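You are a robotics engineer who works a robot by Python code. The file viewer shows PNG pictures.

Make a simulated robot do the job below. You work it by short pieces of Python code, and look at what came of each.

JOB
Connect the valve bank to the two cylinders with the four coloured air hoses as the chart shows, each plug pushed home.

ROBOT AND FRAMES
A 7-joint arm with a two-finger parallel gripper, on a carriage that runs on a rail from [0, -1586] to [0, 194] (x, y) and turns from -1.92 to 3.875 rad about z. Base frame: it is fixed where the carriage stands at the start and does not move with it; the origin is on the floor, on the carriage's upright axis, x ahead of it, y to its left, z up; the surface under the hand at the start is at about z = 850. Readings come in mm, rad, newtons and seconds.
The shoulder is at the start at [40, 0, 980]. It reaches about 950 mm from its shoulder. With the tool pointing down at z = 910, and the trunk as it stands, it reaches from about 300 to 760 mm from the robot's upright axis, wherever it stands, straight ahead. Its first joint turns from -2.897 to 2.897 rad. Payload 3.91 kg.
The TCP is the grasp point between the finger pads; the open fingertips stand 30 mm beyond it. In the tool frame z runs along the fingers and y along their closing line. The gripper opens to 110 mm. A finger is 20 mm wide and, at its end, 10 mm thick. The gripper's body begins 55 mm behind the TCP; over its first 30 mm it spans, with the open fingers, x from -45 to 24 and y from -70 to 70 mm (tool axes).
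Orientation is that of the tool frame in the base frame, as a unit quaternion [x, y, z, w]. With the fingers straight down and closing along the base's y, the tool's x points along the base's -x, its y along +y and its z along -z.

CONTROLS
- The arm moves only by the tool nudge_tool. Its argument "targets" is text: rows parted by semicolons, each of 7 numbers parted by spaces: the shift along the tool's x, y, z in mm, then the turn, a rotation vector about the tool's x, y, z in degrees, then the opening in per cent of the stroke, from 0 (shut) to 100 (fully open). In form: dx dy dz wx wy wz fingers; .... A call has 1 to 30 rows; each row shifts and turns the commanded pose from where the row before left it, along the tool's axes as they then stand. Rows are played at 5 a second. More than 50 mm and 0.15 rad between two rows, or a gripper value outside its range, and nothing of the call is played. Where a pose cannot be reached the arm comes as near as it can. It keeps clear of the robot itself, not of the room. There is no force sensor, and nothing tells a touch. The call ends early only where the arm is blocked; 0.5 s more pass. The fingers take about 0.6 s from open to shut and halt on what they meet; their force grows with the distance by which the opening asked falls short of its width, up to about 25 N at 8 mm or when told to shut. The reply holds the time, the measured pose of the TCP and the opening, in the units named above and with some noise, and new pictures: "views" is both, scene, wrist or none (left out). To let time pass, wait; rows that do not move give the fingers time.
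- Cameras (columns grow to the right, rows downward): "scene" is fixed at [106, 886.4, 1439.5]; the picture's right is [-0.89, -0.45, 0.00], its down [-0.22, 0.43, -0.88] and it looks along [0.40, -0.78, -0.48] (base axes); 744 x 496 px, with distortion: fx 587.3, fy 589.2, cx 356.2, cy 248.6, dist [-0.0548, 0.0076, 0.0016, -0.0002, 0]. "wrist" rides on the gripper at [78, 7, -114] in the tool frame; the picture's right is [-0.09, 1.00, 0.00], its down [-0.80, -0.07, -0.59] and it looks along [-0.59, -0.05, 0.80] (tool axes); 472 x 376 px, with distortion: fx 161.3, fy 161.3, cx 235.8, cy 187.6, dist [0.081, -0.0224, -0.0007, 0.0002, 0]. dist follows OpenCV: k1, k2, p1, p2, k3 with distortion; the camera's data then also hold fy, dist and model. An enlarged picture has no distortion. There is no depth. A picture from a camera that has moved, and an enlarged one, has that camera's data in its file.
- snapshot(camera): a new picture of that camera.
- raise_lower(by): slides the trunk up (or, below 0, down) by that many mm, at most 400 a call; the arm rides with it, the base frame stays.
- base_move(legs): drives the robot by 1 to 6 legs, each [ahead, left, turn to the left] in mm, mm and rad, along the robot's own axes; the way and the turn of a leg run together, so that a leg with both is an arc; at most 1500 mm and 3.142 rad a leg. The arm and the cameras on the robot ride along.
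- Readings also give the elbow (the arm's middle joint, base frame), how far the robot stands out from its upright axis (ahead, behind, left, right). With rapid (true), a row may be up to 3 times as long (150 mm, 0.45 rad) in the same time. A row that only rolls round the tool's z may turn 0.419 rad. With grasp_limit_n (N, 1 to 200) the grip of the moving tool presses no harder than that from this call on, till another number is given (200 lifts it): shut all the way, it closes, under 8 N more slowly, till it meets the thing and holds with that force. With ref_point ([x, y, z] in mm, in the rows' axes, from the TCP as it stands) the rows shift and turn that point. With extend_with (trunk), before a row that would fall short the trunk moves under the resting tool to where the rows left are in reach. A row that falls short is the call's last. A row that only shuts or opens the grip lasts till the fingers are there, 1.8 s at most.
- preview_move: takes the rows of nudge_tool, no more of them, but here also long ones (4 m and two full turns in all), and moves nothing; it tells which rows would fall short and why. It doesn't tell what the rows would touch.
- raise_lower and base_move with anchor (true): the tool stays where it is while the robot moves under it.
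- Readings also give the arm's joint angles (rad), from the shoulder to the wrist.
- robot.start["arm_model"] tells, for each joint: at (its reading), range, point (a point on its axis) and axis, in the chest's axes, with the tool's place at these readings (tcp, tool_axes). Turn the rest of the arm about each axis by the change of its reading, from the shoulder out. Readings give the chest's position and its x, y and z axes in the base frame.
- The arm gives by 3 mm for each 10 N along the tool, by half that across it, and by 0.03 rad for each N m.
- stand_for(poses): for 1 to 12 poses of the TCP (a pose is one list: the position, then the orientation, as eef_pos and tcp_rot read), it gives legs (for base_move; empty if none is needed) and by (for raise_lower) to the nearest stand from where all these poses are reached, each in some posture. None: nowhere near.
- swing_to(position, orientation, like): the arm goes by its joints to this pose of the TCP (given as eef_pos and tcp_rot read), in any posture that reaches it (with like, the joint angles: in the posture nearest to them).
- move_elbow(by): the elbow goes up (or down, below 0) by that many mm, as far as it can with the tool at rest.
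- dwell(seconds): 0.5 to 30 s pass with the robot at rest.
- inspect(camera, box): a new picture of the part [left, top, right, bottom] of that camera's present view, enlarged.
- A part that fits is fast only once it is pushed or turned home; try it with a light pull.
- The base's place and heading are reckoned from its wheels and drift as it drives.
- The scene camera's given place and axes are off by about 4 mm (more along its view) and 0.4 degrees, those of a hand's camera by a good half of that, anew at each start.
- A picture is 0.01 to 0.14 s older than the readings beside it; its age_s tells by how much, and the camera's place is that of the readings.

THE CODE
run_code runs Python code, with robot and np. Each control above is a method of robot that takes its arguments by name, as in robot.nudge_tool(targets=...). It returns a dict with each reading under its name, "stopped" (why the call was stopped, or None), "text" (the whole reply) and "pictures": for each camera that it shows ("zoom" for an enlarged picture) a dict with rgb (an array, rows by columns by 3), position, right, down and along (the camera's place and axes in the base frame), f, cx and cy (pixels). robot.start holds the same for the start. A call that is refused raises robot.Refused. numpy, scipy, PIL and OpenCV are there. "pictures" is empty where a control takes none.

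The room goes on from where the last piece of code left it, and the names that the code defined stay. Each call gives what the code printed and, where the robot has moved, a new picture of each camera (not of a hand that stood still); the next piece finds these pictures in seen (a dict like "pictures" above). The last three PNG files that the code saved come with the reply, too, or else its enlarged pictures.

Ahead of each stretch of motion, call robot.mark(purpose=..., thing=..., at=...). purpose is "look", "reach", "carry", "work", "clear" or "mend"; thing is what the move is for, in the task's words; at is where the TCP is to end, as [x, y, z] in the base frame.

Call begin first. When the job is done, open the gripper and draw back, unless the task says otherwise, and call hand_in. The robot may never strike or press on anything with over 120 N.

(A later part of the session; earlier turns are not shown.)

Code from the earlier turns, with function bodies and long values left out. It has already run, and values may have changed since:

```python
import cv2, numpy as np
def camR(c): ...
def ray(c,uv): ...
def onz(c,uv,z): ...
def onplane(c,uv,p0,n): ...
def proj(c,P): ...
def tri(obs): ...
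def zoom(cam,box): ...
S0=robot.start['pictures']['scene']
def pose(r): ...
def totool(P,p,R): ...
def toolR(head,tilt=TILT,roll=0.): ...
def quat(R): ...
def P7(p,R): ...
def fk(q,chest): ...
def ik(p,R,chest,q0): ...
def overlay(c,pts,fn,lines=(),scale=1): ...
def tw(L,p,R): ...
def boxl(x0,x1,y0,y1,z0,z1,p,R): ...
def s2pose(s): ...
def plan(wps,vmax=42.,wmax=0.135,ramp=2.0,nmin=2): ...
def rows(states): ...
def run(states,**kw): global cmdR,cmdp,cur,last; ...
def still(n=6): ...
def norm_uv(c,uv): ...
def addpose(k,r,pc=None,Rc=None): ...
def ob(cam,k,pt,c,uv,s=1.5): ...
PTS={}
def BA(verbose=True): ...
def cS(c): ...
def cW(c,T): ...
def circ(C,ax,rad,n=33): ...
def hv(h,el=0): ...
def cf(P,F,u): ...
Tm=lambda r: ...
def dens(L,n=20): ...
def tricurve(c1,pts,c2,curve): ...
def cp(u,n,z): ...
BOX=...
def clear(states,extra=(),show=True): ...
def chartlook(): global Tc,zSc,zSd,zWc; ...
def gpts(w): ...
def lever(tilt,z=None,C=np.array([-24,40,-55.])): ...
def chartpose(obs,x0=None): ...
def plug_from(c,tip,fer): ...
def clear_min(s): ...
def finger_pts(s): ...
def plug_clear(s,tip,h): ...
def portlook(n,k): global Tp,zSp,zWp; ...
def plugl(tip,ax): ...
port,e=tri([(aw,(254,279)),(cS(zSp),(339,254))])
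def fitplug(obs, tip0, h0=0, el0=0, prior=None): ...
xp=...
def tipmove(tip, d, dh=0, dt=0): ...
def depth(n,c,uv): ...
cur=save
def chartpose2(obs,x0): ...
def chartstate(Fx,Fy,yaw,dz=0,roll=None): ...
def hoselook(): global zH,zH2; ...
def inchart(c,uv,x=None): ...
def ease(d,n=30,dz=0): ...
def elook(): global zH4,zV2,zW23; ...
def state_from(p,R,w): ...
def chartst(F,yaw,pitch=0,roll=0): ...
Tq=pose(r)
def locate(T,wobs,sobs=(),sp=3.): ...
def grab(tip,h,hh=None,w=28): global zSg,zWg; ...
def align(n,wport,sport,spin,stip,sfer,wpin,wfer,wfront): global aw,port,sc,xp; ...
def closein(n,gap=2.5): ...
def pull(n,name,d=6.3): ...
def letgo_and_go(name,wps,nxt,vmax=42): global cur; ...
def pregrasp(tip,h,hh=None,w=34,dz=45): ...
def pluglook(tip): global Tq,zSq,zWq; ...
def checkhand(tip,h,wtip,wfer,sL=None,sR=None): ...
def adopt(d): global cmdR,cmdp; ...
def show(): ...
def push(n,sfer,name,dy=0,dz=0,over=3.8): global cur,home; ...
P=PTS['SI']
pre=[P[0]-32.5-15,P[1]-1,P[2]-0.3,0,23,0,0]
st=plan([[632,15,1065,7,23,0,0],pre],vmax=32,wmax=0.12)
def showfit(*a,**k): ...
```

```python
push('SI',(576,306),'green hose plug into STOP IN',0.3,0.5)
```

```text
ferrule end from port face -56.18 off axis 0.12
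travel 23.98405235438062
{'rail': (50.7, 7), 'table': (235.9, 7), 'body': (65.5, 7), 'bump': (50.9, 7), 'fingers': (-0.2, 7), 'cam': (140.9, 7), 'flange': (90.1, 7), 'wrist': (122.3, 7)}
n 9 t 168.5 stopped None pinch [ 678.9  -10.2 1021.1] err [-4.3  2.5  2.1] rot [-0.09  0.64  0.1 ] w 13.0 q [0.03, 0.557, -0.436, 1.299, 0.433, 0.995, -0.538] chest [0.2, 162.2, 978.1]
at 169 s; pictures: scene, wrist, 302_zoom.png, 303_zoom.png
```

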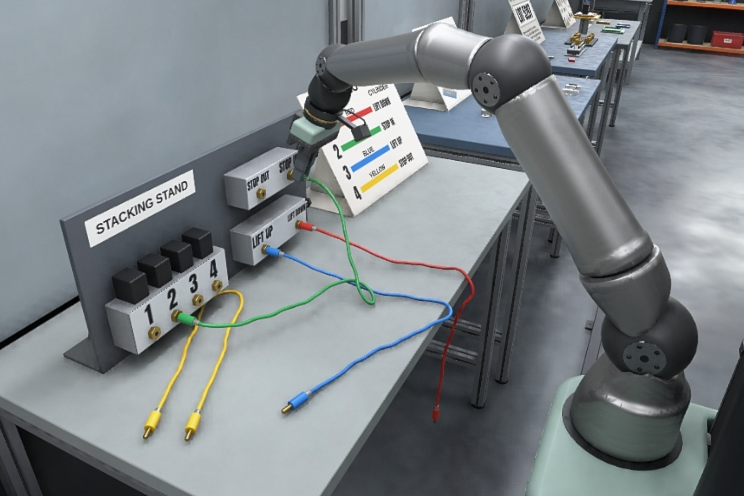

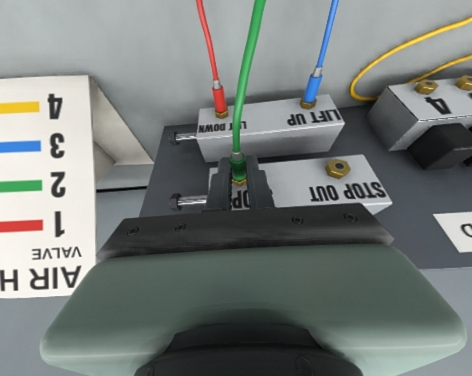

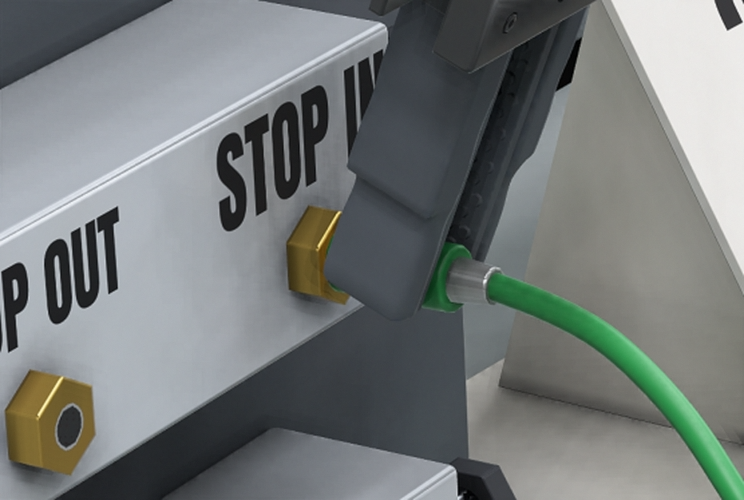

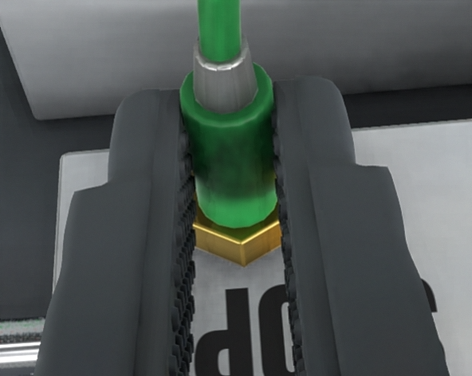

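```python
depth('SI',zSp,(494,286))
pull('SI','green hose plug at STOP IN')
zb_=zoom('scene',[265,370,345,424])
```

```text
ferrule end from port face -36.46 off axis 0.57
n 4 t 169.6 stopped None pinch [ 678.8  -10.7 1020.2] err [1.4 2.  1.1] rot [-0.2  -0.41  0.08] w 13.0 q [0.026, 0.541, -0.435, 1.325, 0.436, 0.965, -0.545] chest [0.2, 161.4, 978.9]
at 170 s; pictures: scene, wrist, 306_zoom.png, 307_zoom.png, 308_zoom.png
```

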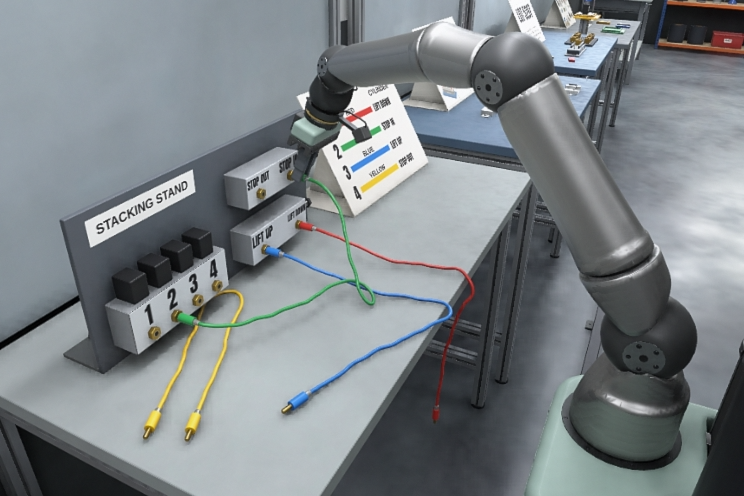

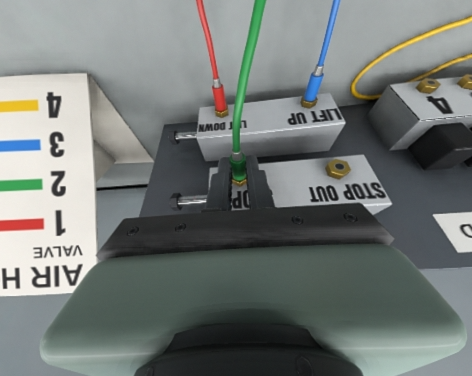

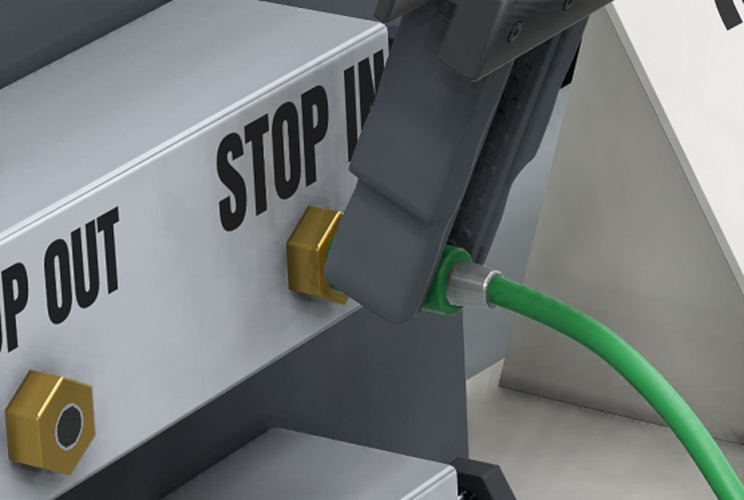

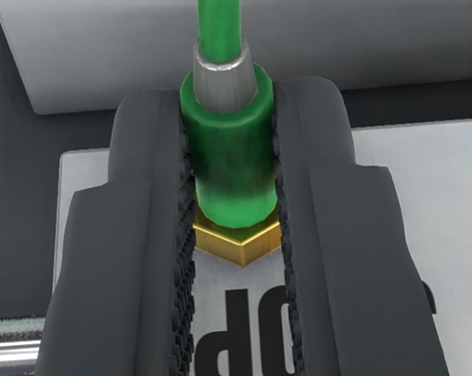

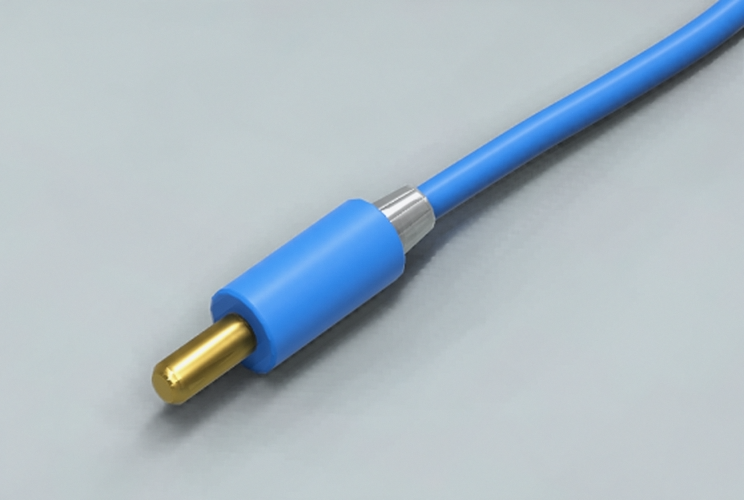

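```python
adopt([0,1.5,1.0])
tb,hb=plug_from(cS(zb_),(166,386),(420,205))
letgo_and_go('green hose plug at STOP IN',[[655,-6,1060,2,23,0,27],[560,200,1060,36,24,0,30],pregrasp(tb,hb)],'blue hose plug')
pluglook(tb)
```

```text
tip [466.46 392.73 857.1 ] len 52.7 head 75.0
n 2 t 170.3 stopped None pinch [ 681.   -10.8 1019.3] err [ 1.6  0.6 -0.8] rot [-0.54 -0.05  0.01] w 27.1 q [0.024, 0.548, -0.438, 1.318, 0.429, 0.97, -0.539] chest [-0.2, 161.4, 978.9]
{'rail': (63.9, 0), 'table': (117.8, 14), 'body': (78.6, 0), 'bump': (63.5, 0), 'fingers': (8.8, 0), 'cam': (153.6, 0), 'flange': (102.9, 0), 'wrist': (135.4, 0)}
n 15 t 173.8 stopped None pinch [456.4 352.1 900.1] err [ 0.5 -1.3 -1.9] rot [-0.46  0.03  0.33] w 34.1 q [-0.239, 0.23, 0.017, 2.122, 0.593, 0.663, -1.503] chest [-0.2, 161.4, 978.9]
at 174 s; pictures: scene, wrist, 313_zoom.png, 314_zoom.png
```

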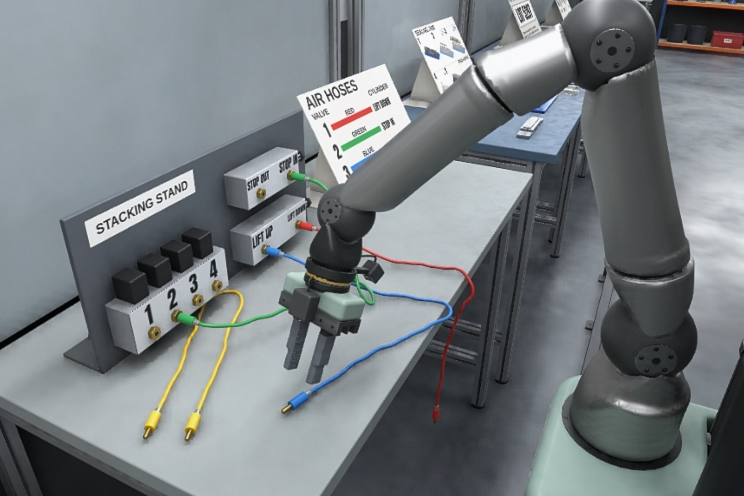

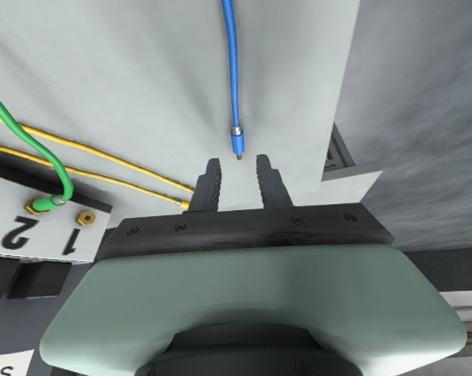

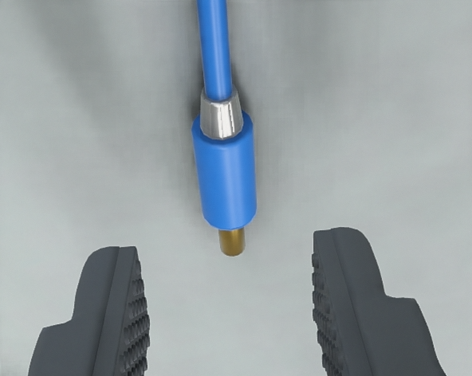

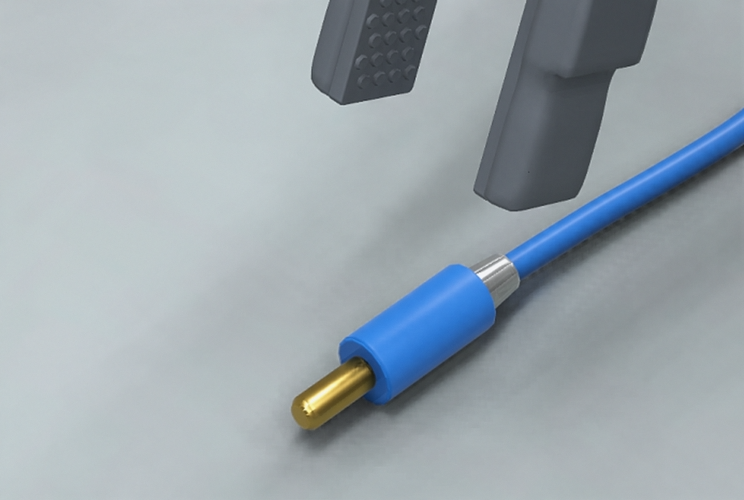

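```python
d=checkhand(tb,hb,(232,245),(219,92),(341,104),(474,189))
if np.abs(d).max()<3.5: adopt(d);grab(tb,hb)
```

```text
d [ 0.02 -1.12 -0.75 -0.08 -0.7   1.17] res [ 0.2  0.6 -0.3 -0.7  1.3  0.4 -1.2 -0.5]
true-cmd [ 0.26 -1.86 -1.76]
{'rail': (186.4, 4), 'table': (73.1, 4), 'body': (196.1, 4), 'bump': (217.5, 4), 'fingers': (208.0, 0), 'cam': (258.6, 4), 'flange': (214.8, 4), 'wrist': (227.8, 4)}
n 5 t 175.2 stopped None pinch [458.1 360.7 856.1] err [-0.2 -0.6 -1.3] rot [-0.02 -0.47  0.06] w 28.0 q [-0.258, 0.318, 0.017, 2.152, 0.703, 0.555, -1.62] chest [-0.2, 161.4, 979.3]
n 1 t 175.8 stopped None pinch [458.  360.7 856.1] err [-0.3 -0.6 -1.3] rot [-0.02 -0.47  0.06] w 13.0 q [-0.258, 0.318, 0.017, 2.154, 0.703, 0.555, -1.621] chest [-0.2, 161.4, 979.3]
at 176 s; pictures: scene, wrist, 318_zoom.png, 319_zoom.png
```

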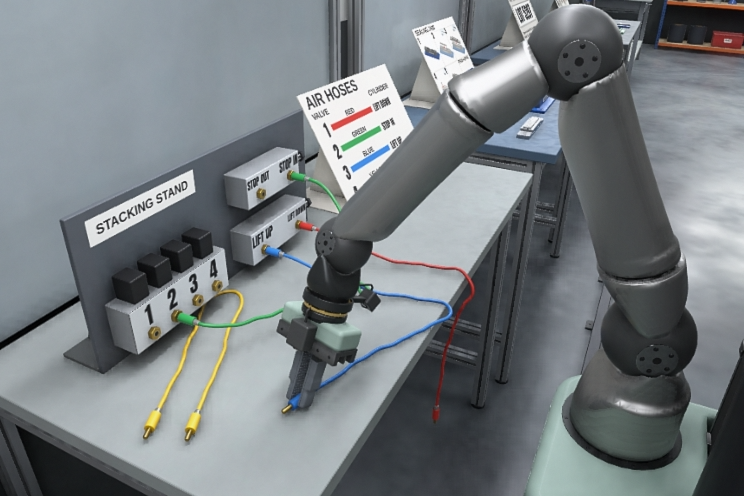

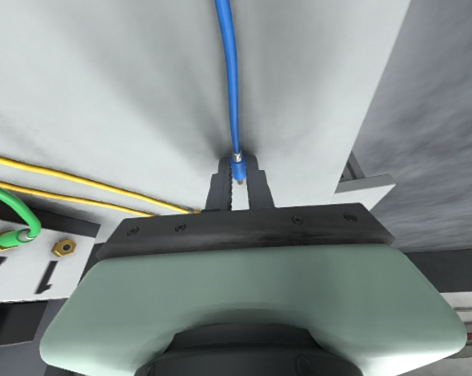

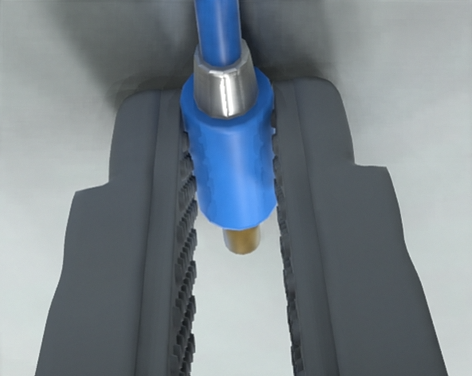

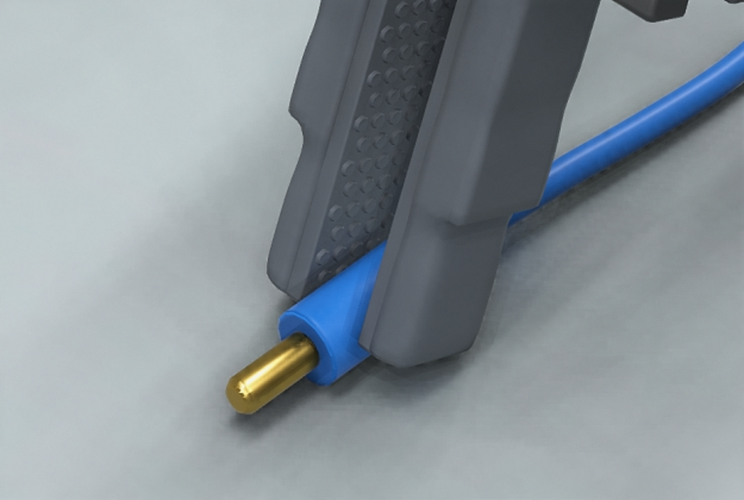

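```python
P=PTS['V3'];print(P)
robot.mark(purpose='carry',thing='blue hose plug to valve 3',at=[P[0]-23,P[1],P[2]+25])
pre=[P[0]-32.5-15,P[1],P[2]+0.5,0,23.5,0,0]
st=plan([[472,360,900,70,24,0,0],[560,325,965,35,24,0,0],[636,286,932,5,23.5,0,0],pre],vmax=32,wmax=0.13);clear(st)
r=run(st);portlook('V3',0)
```

```text
[696.49 282.7  904.12]
{'rail': (69.4, 13), 'table': (80.4, 0), 'body': (75.4, 13), 'bump': (50.6, 13), 'fingers': (34.4, 13), 'cam': (160.9, 13), 'flange': (77.0, 13), 'wrist': (111.8, 13)}
n 14 t 179.0 stopped None pinch [650.2 283.9 906.6] err [1.  1.2 2. ] rot [-0.18 -0.4   0.31] w 13.0 q [-0.578, 0.545, -0.471, 1.682, 0.278, 0.569, 0.009] chest [-0.4, 161.4, 979.2]
at 179 s; pictures: scene, wrist, 322_zoom.png, 323_zoom.png
```

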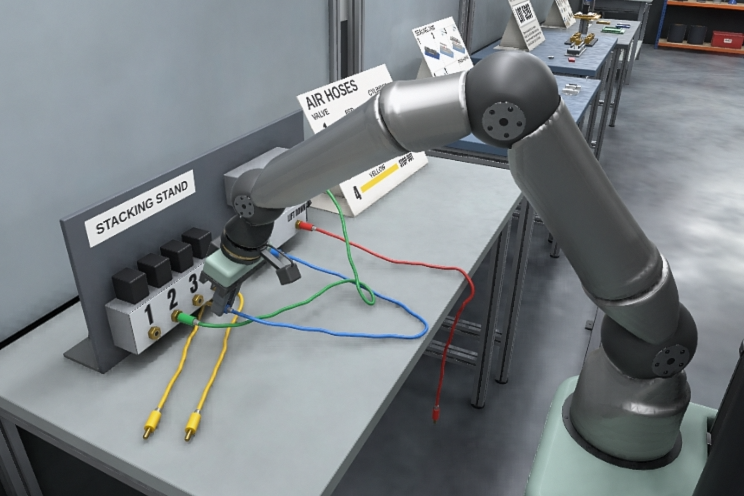

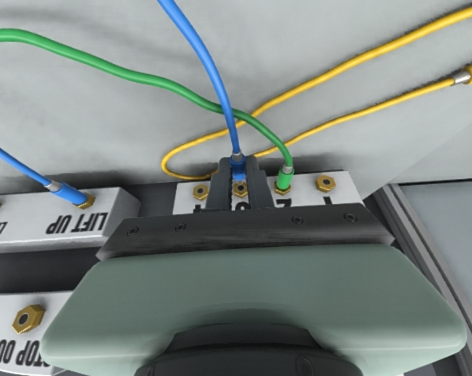

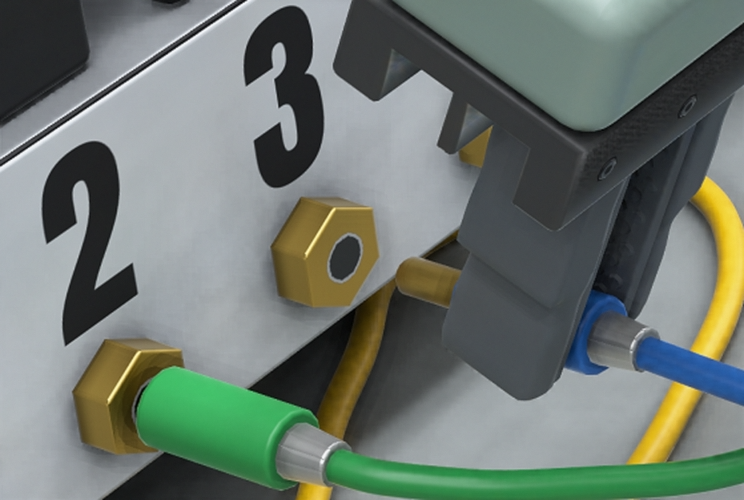

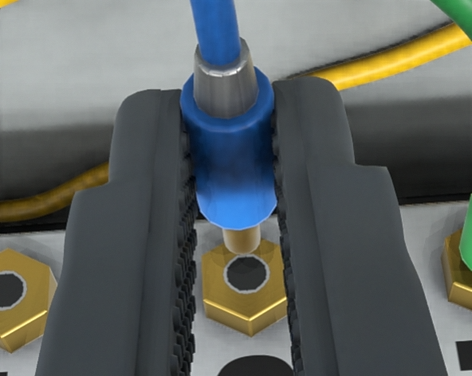

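```python
align('V3',(247,273),(345,257),[(418,257),(458,270),(406,294),(446,307)],(396,275),(645,349),[(224,236),(261,236)],(219,52),(238,229))
if np.abs((port-xp[:3])[1:]).max()<4: closein('V3')
```

```text
port [695.71 283.66 904.59] [array([-0.1,  0.2]), array([0.1, 0.3])] [696.49 282.7  904.12]
tip [683.09 283.57 905.18] head,el [ 0.23 -0.67] res [ 0.2 -0.3 -0.3  0.1  0.6 -0.5 -0.5  0.  -0.3  0.6 -0.3  0.3  0.1  0.4  0.1 -0.1]
port-tip [12.62  0.09 -0.59]
[659.1  282.89 903.69  -0.16  24.07   0.     0.  ]
{'rail': (60.0, 3), 'table': (119.3, 3), 'body': (66.1, 3), 'bump': (41.3, 3), 'fingers': (24.3, 3), 'cam': (151.8, 3), 'flange': (68.8, 3), 'wrist': (103.8, 3)}
n 4 t 180.6 stopped None pinch [658.8 284.8 903.9] err [-0.3  2.   0.2] rot [-0.04 -0.17 -0.2 ] w 13.0 q [-0.567, 0.564, -0.468, 1.653, 0.286, 0.571, 0.014] chest [-0.4, 161.5, 979.2]
at 181 s; pictures: scene, wrist, 326_zoom.png, 327_zoom.png
```

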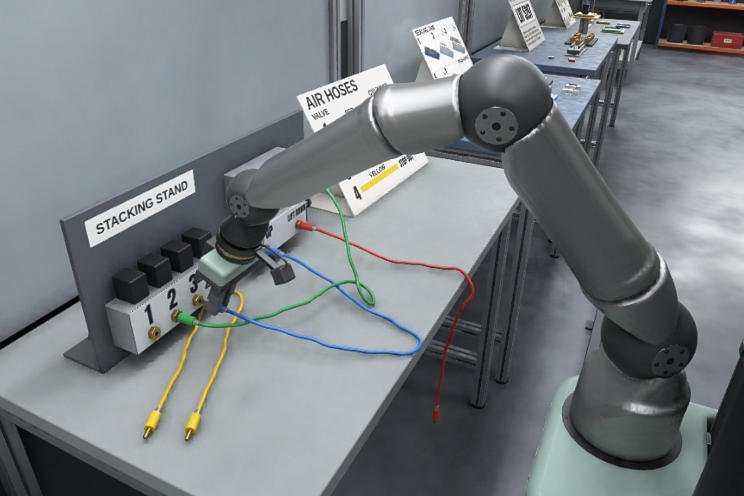

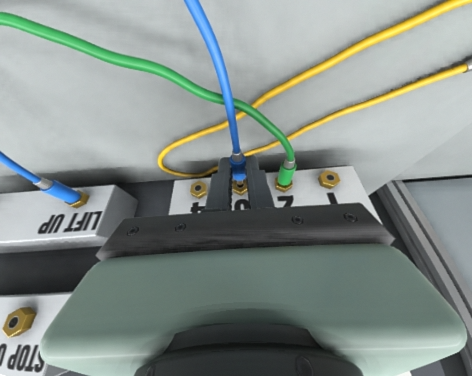

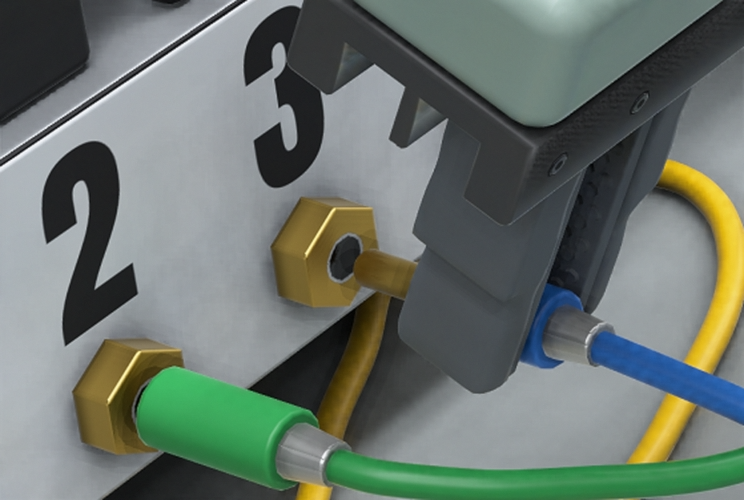

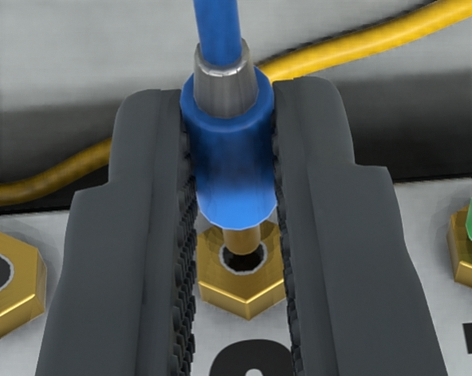

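```python
push('V3',(600,343),'blue hose plug into valve 3',0,0.6)
```

```text
ferrule end from port face -56.65 off axis 0.75
travel 24.450177837222544
{'rail': (35.6, 7), 'table': (119.9, 0), 'body': (41.7, 7), 'bump': (16.9, 7), 'fingers': (-0.2, 7), 'cam': (127.6, 7), 'flange': (49.3, 7), 'wrist': (83.7, 7)}
n 9 t 182.8 stopped None pinch [679.3 284.3 905.1] err [-4.1  1.4  0.9] rot [ 0.18  0.42 -0.15] w 13.0 q [-0.529, 0.614, -0.452, 1.559, 0.295, 0.625, 0.007] chest [0.3, 161.2, 979.6]
at 183 s; pictures: scene, wrist, 330_zoom.png, 331_zoom.png
```

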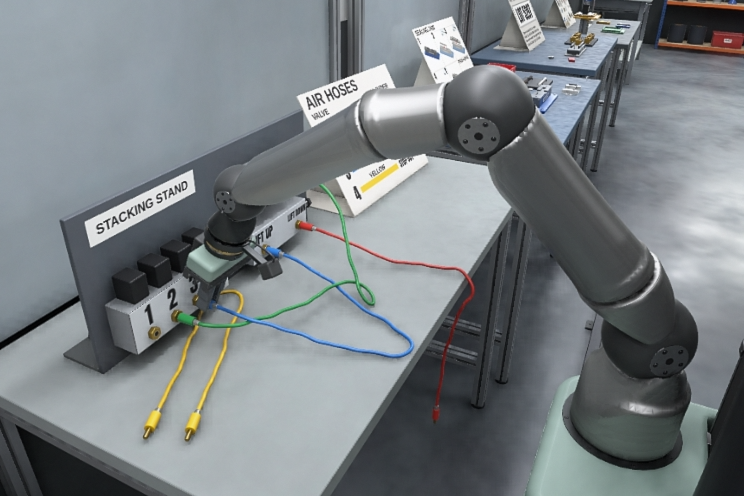

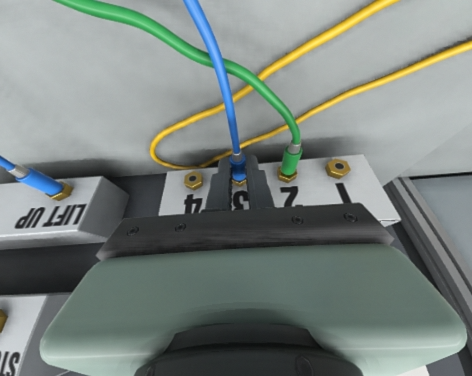

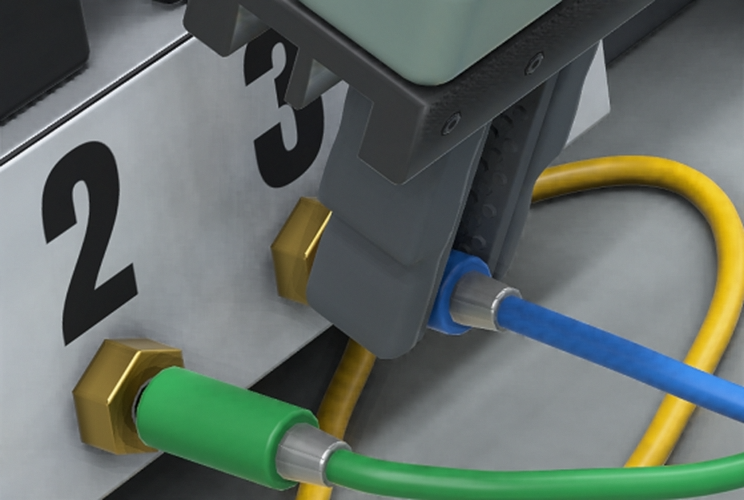

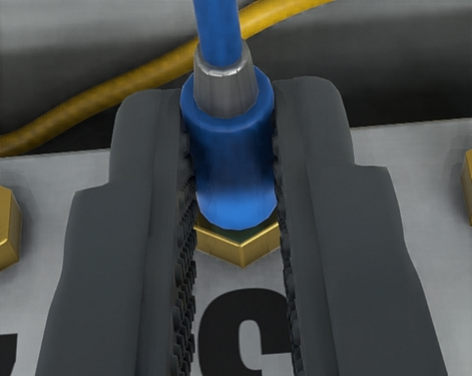

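```python
depth('V3',zSp,(507,309));depth('V2',zSp,(335,465))
pull('V3','blue hose plug at valve 3')
zA2=zoom('scene',[120,380,240,460])
```

```text
ferrule end from port face -36.11 off axis 0.14
ferrule end from port face -40.02 off axis 0.2
n 4 t 183.7 stopped None pinch [679.2 284.3 904.9] err [1.9 1.4 0.6] rot [ 0.07 -0.17 -0.17] w 13.0 q [-0.536, 0.606, -0.454, 1.576, 0.293, 0.602, 0.007] chest [0.7, 161.0, 978.8]
at 184 s; pictures: scene, wrist, 334_zoom.png, 335_zoom.png, 336_zoom.png
```

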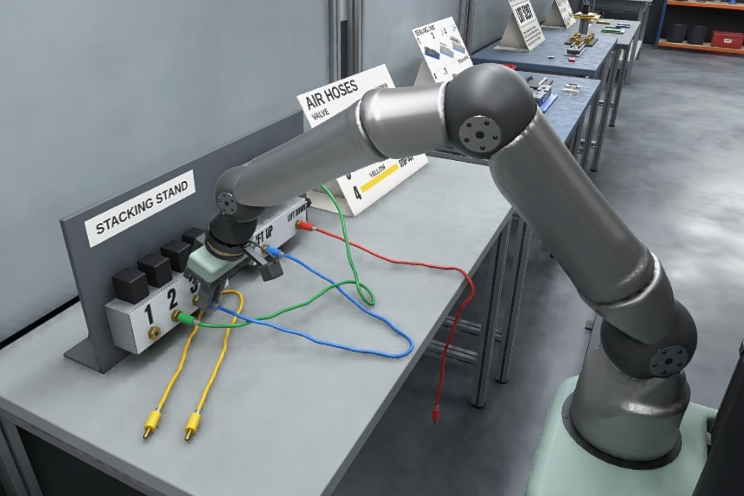

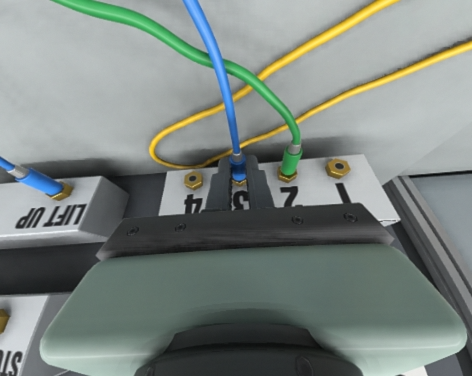

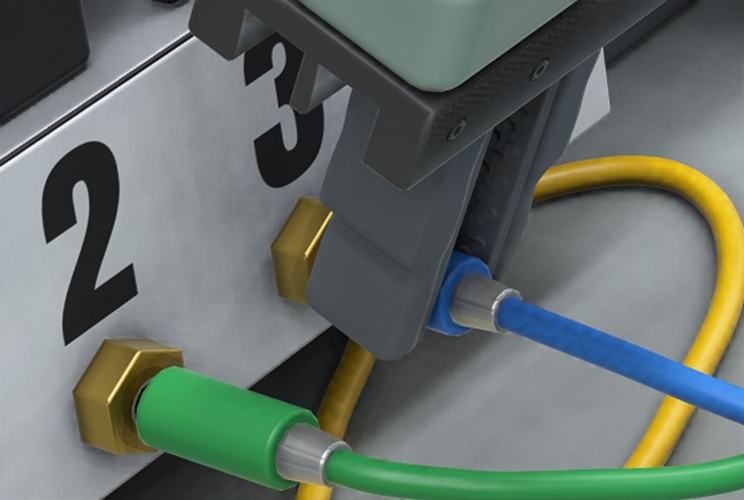

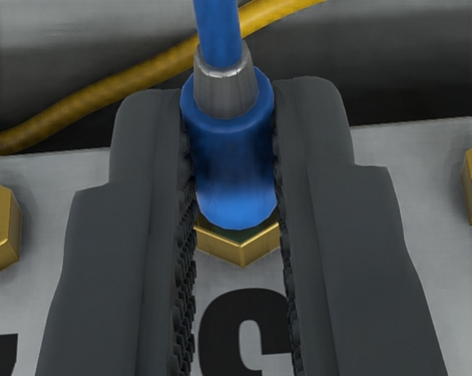

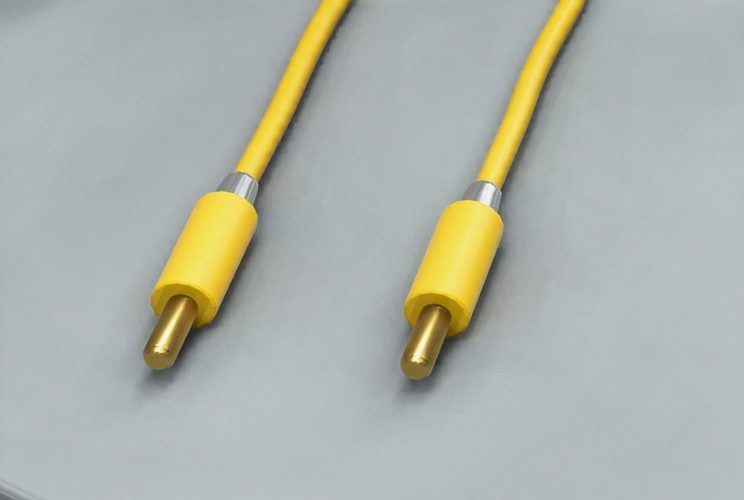

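```python
y3,z3=cur[1],cur[2]
robot.mark(purpose='clear',thing='blue hose plug at valve 3',at=[660,y3,960])
s=cur.copy();s[0]+=2.2;s[6]=27;run([s,s])
robot.mark(purpose='mend',thing='green hose plug at valve 2, pressed home again',at=[666,y3+50,929])
st=plan([[671,y3+1,926,0,24,0,27],[667,y3+25,938,0,24,0,27],[670,y3+49,926,0,24,0,27],[674.5,y3+50,z3-0.3,0,24,0,27]],vmax=20);clear(st)
for s in st:print(s[:3])
run(st);portlook('V2',0)
```

```text
n 2 t 184.2 stopped None pinch [679.4 284.4 905.1] err [0.  1.6 0.8] rot [-0.2   0.06  0.  ] w 26.9 q [-0.536, 0.611, -0.456, 1.567, 0.29, 0.613, 0.01] chest [0.3, 161.0, 978.9]
{'rail': (41.3, 0), 'table': (119.7, 7), 'body': (47.4, 0), 'bump': (22.6, 0), 'fingers': (6.0, 0), 'cam': (133.7, 0), 'flange': (55.9, 7), 'wrist': (90.6, 0)}
[677.87 282.91 908.25]
[673.17 283.35 920.16]
[668.6  291.26 933.1 ]
[667.   307.4  937.99]
[668.15 323.69 933.56]
[671.15 332.39 920.72]
[673.67 332.86 908.18]
[674.5  332.89 903.99]
n 8 t 186.2 stopped None pinch [675.9 332.8 905.4] err [1.4 0.  1.4] rot [-0.27 -0.01  0.18] w 26.9 q [-0.621, 0.632, -0.466, 1.534, 0.255, 0.632, 0.113] chest [0.3, 160.9, 978.9]
at 186 s; pictures: scene, wrist, 340_zoom.png, 341_zoom.png
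```

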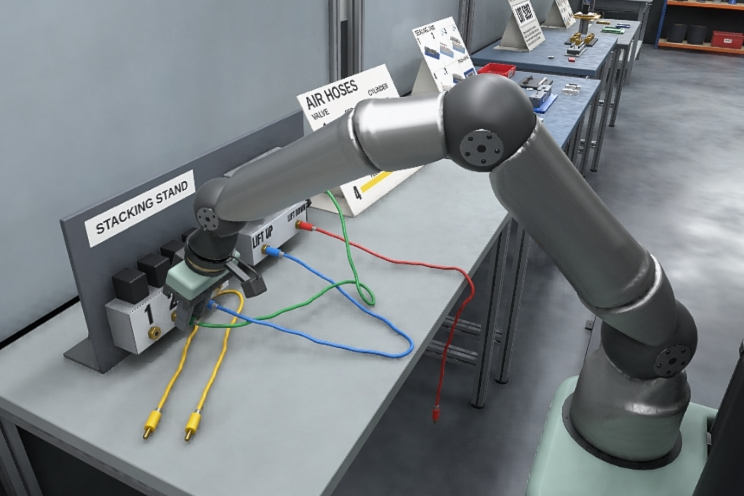

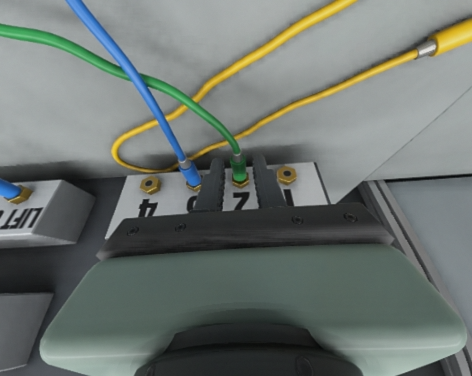

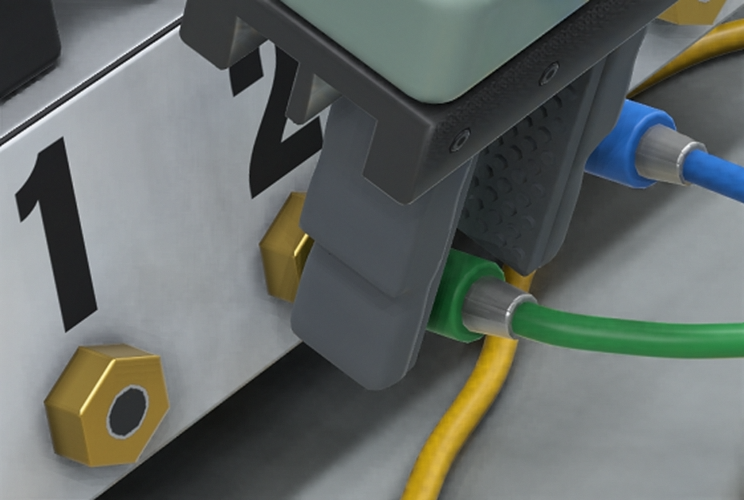

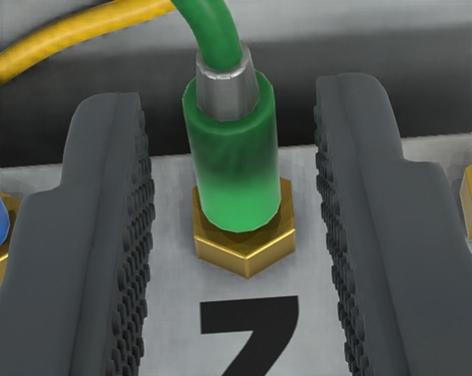

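```python
s=cur.copy();s[1]+=0.4;s[6]=0;run([s])
push('V2',(521,317),'green hose plug into valve 2',over=4.0)
```

```text
n 1 t 186.8 stopped None pinch [674.9 333.  906.1] err [ 0.4 -0.3  2.1] rot [-0.18 -0.01  0.31] w 12.6 q [-0.621, 0.632, -0.466, 1.536, 0.255, 0.632, 0.113] chest [0.3, 161.0, 978.9]
ferrule end from port face -40.03 off axis 0.17
travel 8.02889060112171
{'rail': (36.6, 3), 'table': (119.7, 0), 'body': (42.7, 3), 'bump': (17.9, 3), 'fingers': (0.9, 3), 'cam': (128.4, 3), 'flange': (49.7, 3), 'wrist': (84.2, 3)}
n 5 t 187.9 stopped None pinch [676.8 333.9 904.8] err [-5.4  0.6  0.9] rot [-0.18  0.68  0.31] w 13.0 q [-0.613, 0.648, -0.463, 1.504, 0.257, 0.66, 0.115] chest [-0.4, 161.9, 978.9]
at 188 s; pictures: scene, wrist, 345_zoom.png, 346_zoom.png
```

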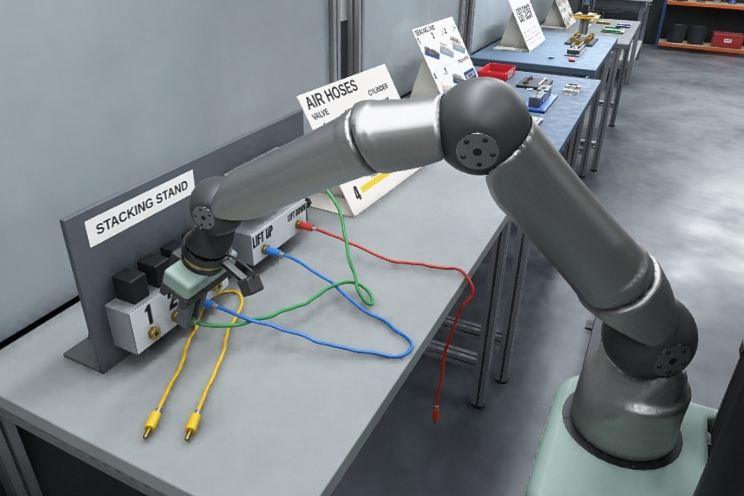

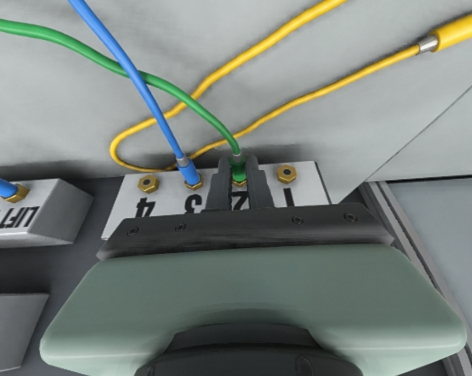

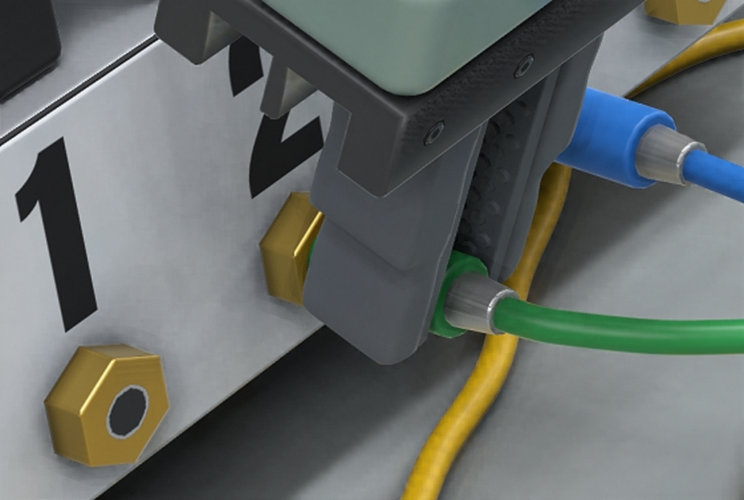

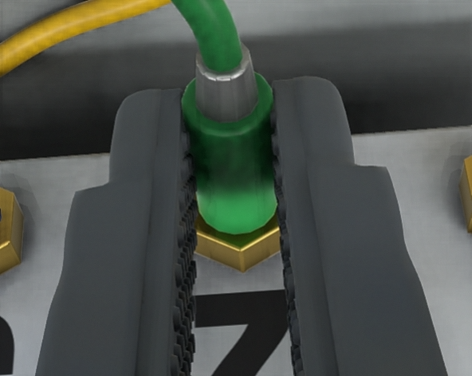

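```python
depth('V2',zSp,(501,309))
pull('V2','green hose plug at valve 2',6.6)
for n in ('V2','V3','LU','LD','SI'):
    P=PTS[n];BOX.append((640,696,P[1]-8,P[1]+8,P[2]-8,P[2]+8))
ty1,hy1=plug_from(cS(zA2),(159,358),(243,180));ty2,hy2=plug_from(cS(zA2),(415,367),(488,188))
for hh in (hy1,106,100):
    print(hh,end=' ');clear([np.r_[ty1-hv(hy1)*32.5,hh,24,0,30],np.array(pregrasp(ty1,hy1,hh))])
```

```text
ferrule end from port face -35.65 off axis 0.01
n 4 t 188.9 stopped None pinch [676.6 333.8 904.4] err [0.7 0.6 0.4] rot [-0.27 -0.01  0.18] w 13.1 q [-0.62, 0.639, -0.464, 1.525, 0.255, 0.634, 0.115] chest [1.0, 162.2, 979.9]
tip [600.43 516.16 857.1 ] len 53.1 head 114.6
tip [550.01 493.11 857.1 ] len 53.1 head 113.7
114.56878901177295 {'rail': (37.2, 1), 'table': (72.8, 0), 'body': (26.6, 0), 'bump': (81.6, 0), 'fingers': (54.9, 1), 'cam': (12.3, 0), 'flange': (26.8, 0), 'wrist': (24.3, 0)}
106 {'rail': (30.1, 1), 'table': (72.8, 0), 'body': (24.0, 0), 'bump': (80.7, 0), 'fingers': (54.0, 1), 'cam': (24.0, 0), 'flange': (34.0, 0), 'wrist': (34.3, 0)}
100 {'rail': (27.8, 1), 'table': (72.8, 0), 'body': (27.3, 0), 'bump': (80.7, 0), 'fingers': (54.7, 1), 'cam': (24.5, 0), 'flange': (38.8, 0), 'wrist': (41.7, 0)}
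at 189 s; pictures: scene, wrist, 349_zoom.png, 350_zoom.png
```

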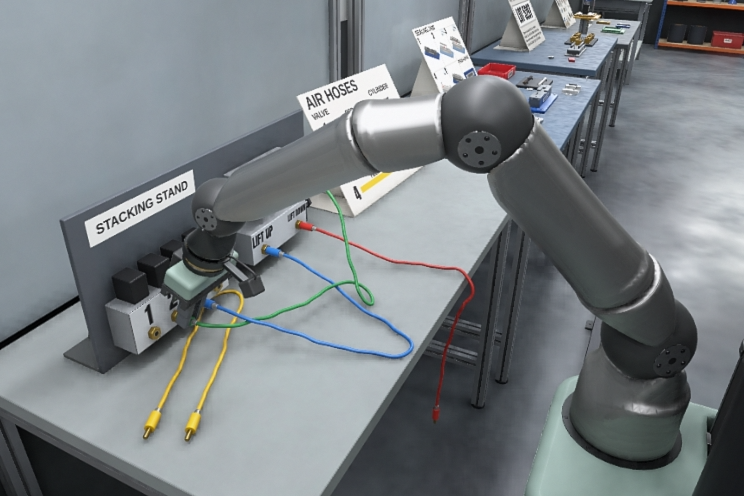

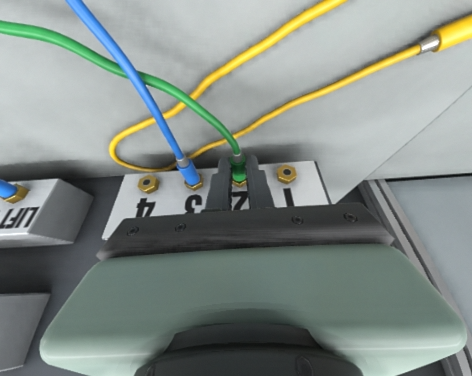

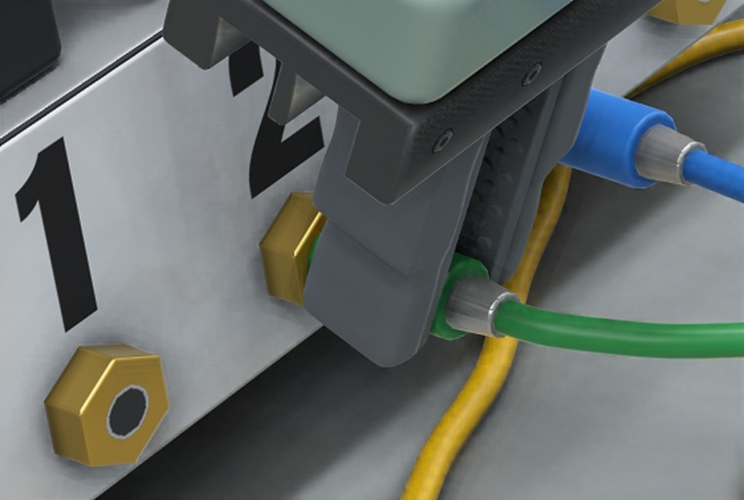

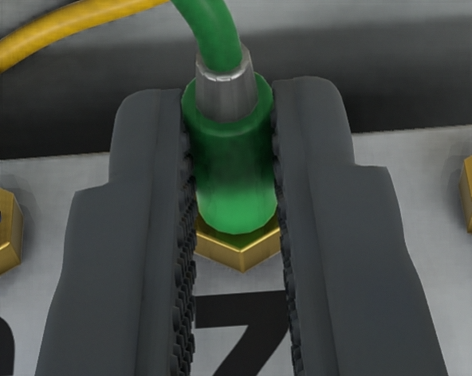

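```python
S=cS(S0);print('table end',[onz(S,uv,850).round() for uv in [(2,402),(75,447),(150,494)]])
letgo_and_go('green hose plug at valve 2',[[652,340,945,4,24,0,27],[610,420,950,55,24,0,30],pregrasp(ty1,hy1,108)],'yellow hose plug')
pluglook(ty1)
```

```text
table end [array([839., 560., 850.]), array([676., 568., 850.]), array([537., 576., 850.])]
n 2 t 189.5 stopped None pinch [678.5 334.6 905.4] err [0.3 1.4 1.4] rot [-0.27 -0.13  0.18] w 27.0 q [-0.618, 0.641, -0.464, 1.52, 0.255, 0.635, 0.117] chest [0.8, 162.3, 979.9]
{'rail': (30.0, 14), 'table': (117.8, 16), 'body': (25.8, 16), 'bump': (27.2, 0), 'fingers': (3.9, 0), 'cam': (30.1, 16), 'flange': (35.3, 16), 'wrist': (55.4, 16)}
n 17 t 193.4 stopped None pinch [616.6 480.3 901. ] err [-0.8  1.1 -1. ] rot [-0.17 -0.2   0.01] w 33.3 q [-0.267, 0.808, 0.178, 1.155, 0.309, 1.169, -1.611] chest [0.3, 162.0, 978.3]
at 193 s; pictures: scene, wrist, 355_zoom.png, 356_zoom.png
```

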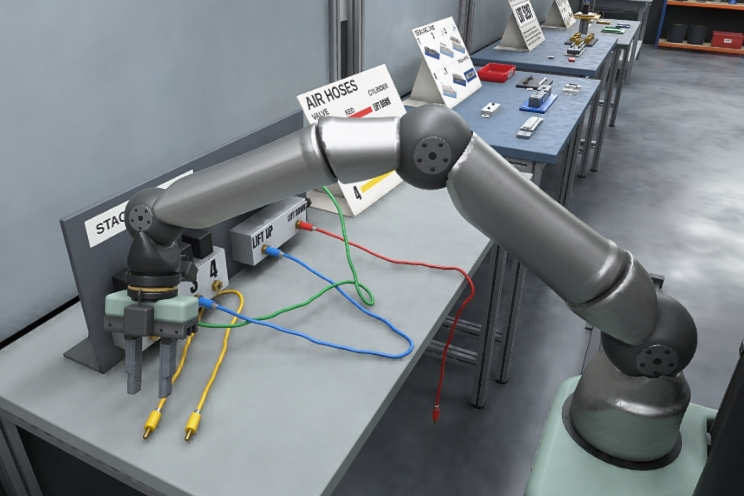

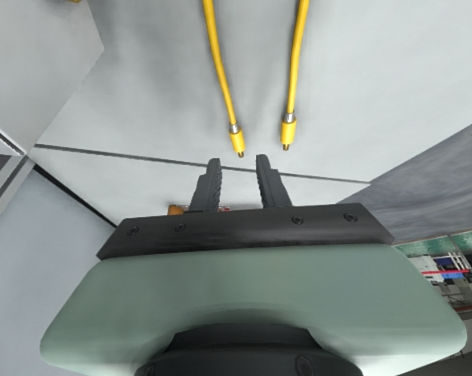

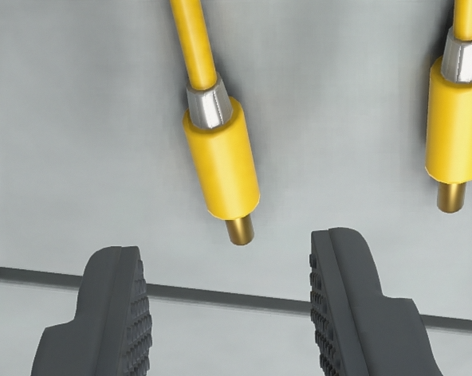

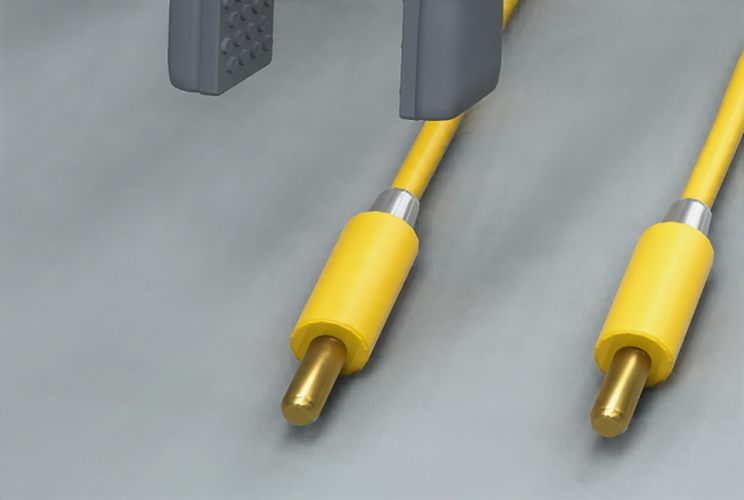

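```python
d=checkhand(ty1,hy1,(241,234),(205,87),(218,94),(400,116))
a=cW(seen['wrist'],Tq);print('gap',[onz(a,uv,850).round() for uv in [(120,156),(120,160),(320,174),(320,179)]])
if np.abs(d).max()<3.5: adopt(d);grab(ty1,hy1,109)
```

```text
d [-0.16 -1.07 -0.2   1.    1.28  1.41] res [ 1.2  2.  -0.4 -1.9  1.7  0.2 -1.1 -0.3]
true-cmd [-0.54 -0.55 -0.72]
gap [array([752., 556., 850.]), array([755., 564., 850.]), array([461., 544., 850.]), array([450., 557., 850.])]
{'rail': (29.9, 1), 'table': (73.1, 4), 'body': (24.0, 4), 'bump': (81.0, 4), 'fingers': (54.4, 0), 'cam': (24.7, 4), 'flange': (31.0, 3), 'wrist': (30.8, 4)}
n 5 t 195.0 stopped None pinch [614.4 487.4 860.1] err [0.4 0.9 2.8] rot [-0.22 -0.17  0.03] w 28.3 q [-0.271, 0.86, 0.19, 1.187, 0.304, 1.094, -1.642] chest [0.2, 162.0, 978.3]
n 1 t 195.6 stopped None pinch [614.5 487.5 860.2] err [0.4 0.9 2.9] rot [-0.2  -0.33 -0.01] w 13.2 q [-0.271, 0.86, 0.19, 1.187, 0.304, 1.094, -1.642] chest [0.3, 162.0, 978.3]
at 196 s; pictures: scene, wrist, 360_zoom.png, 361_zoom.png
```

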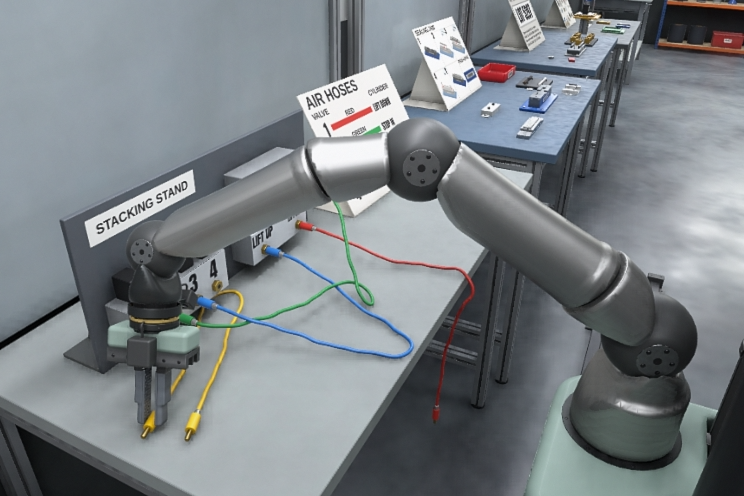

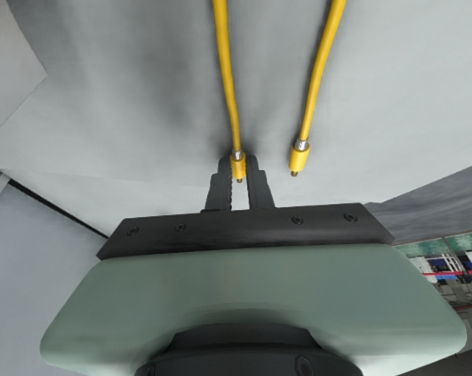

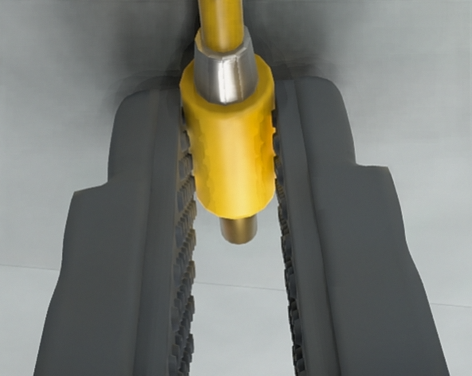

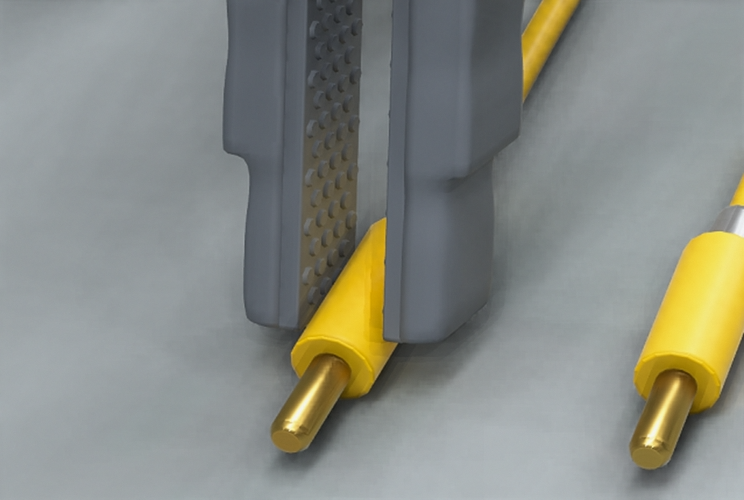

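```python
P=PTS['SO'];print(P)
robot.mark(purpose='carry',thing='yellow hose plug to STOP OUT',at=[P[0]-23,P[1],P[2]+25])
st=plan([[605,497,895,108,24,0,0],[565,520,1020,100,24,0,0]],vmax=26,wmax=0.13);clear(st)
print(robot.preview_move(targets=rows(st))['text'])
r=run(st)
```

```text
[ 696.16   88.49 1019.12]
{'rail': (34.9, 0), 'table': (78.9, 0), 'body': (27.9, 0), 'bump': (84.5, 0), 'fingers': (67.6, 0), 'cam': (27.2, 0), 'flange': (33.0, 0), 'wrist': (34.6, 0)}
every row is in reach
n 9 t 197.9 stopped None pinch [ 565.6  521.4 1019.5] err [ 0.6  1.5 -0.5] rot [-0.07 -0.07  0.44] w 13.1 q [-0.347, 0.602, 0.188, 1.187, 0.305, 1.241, -1.335] chest [0.2, 162.1, 978.3]
at 198 s; pictures: scene, wrist
```

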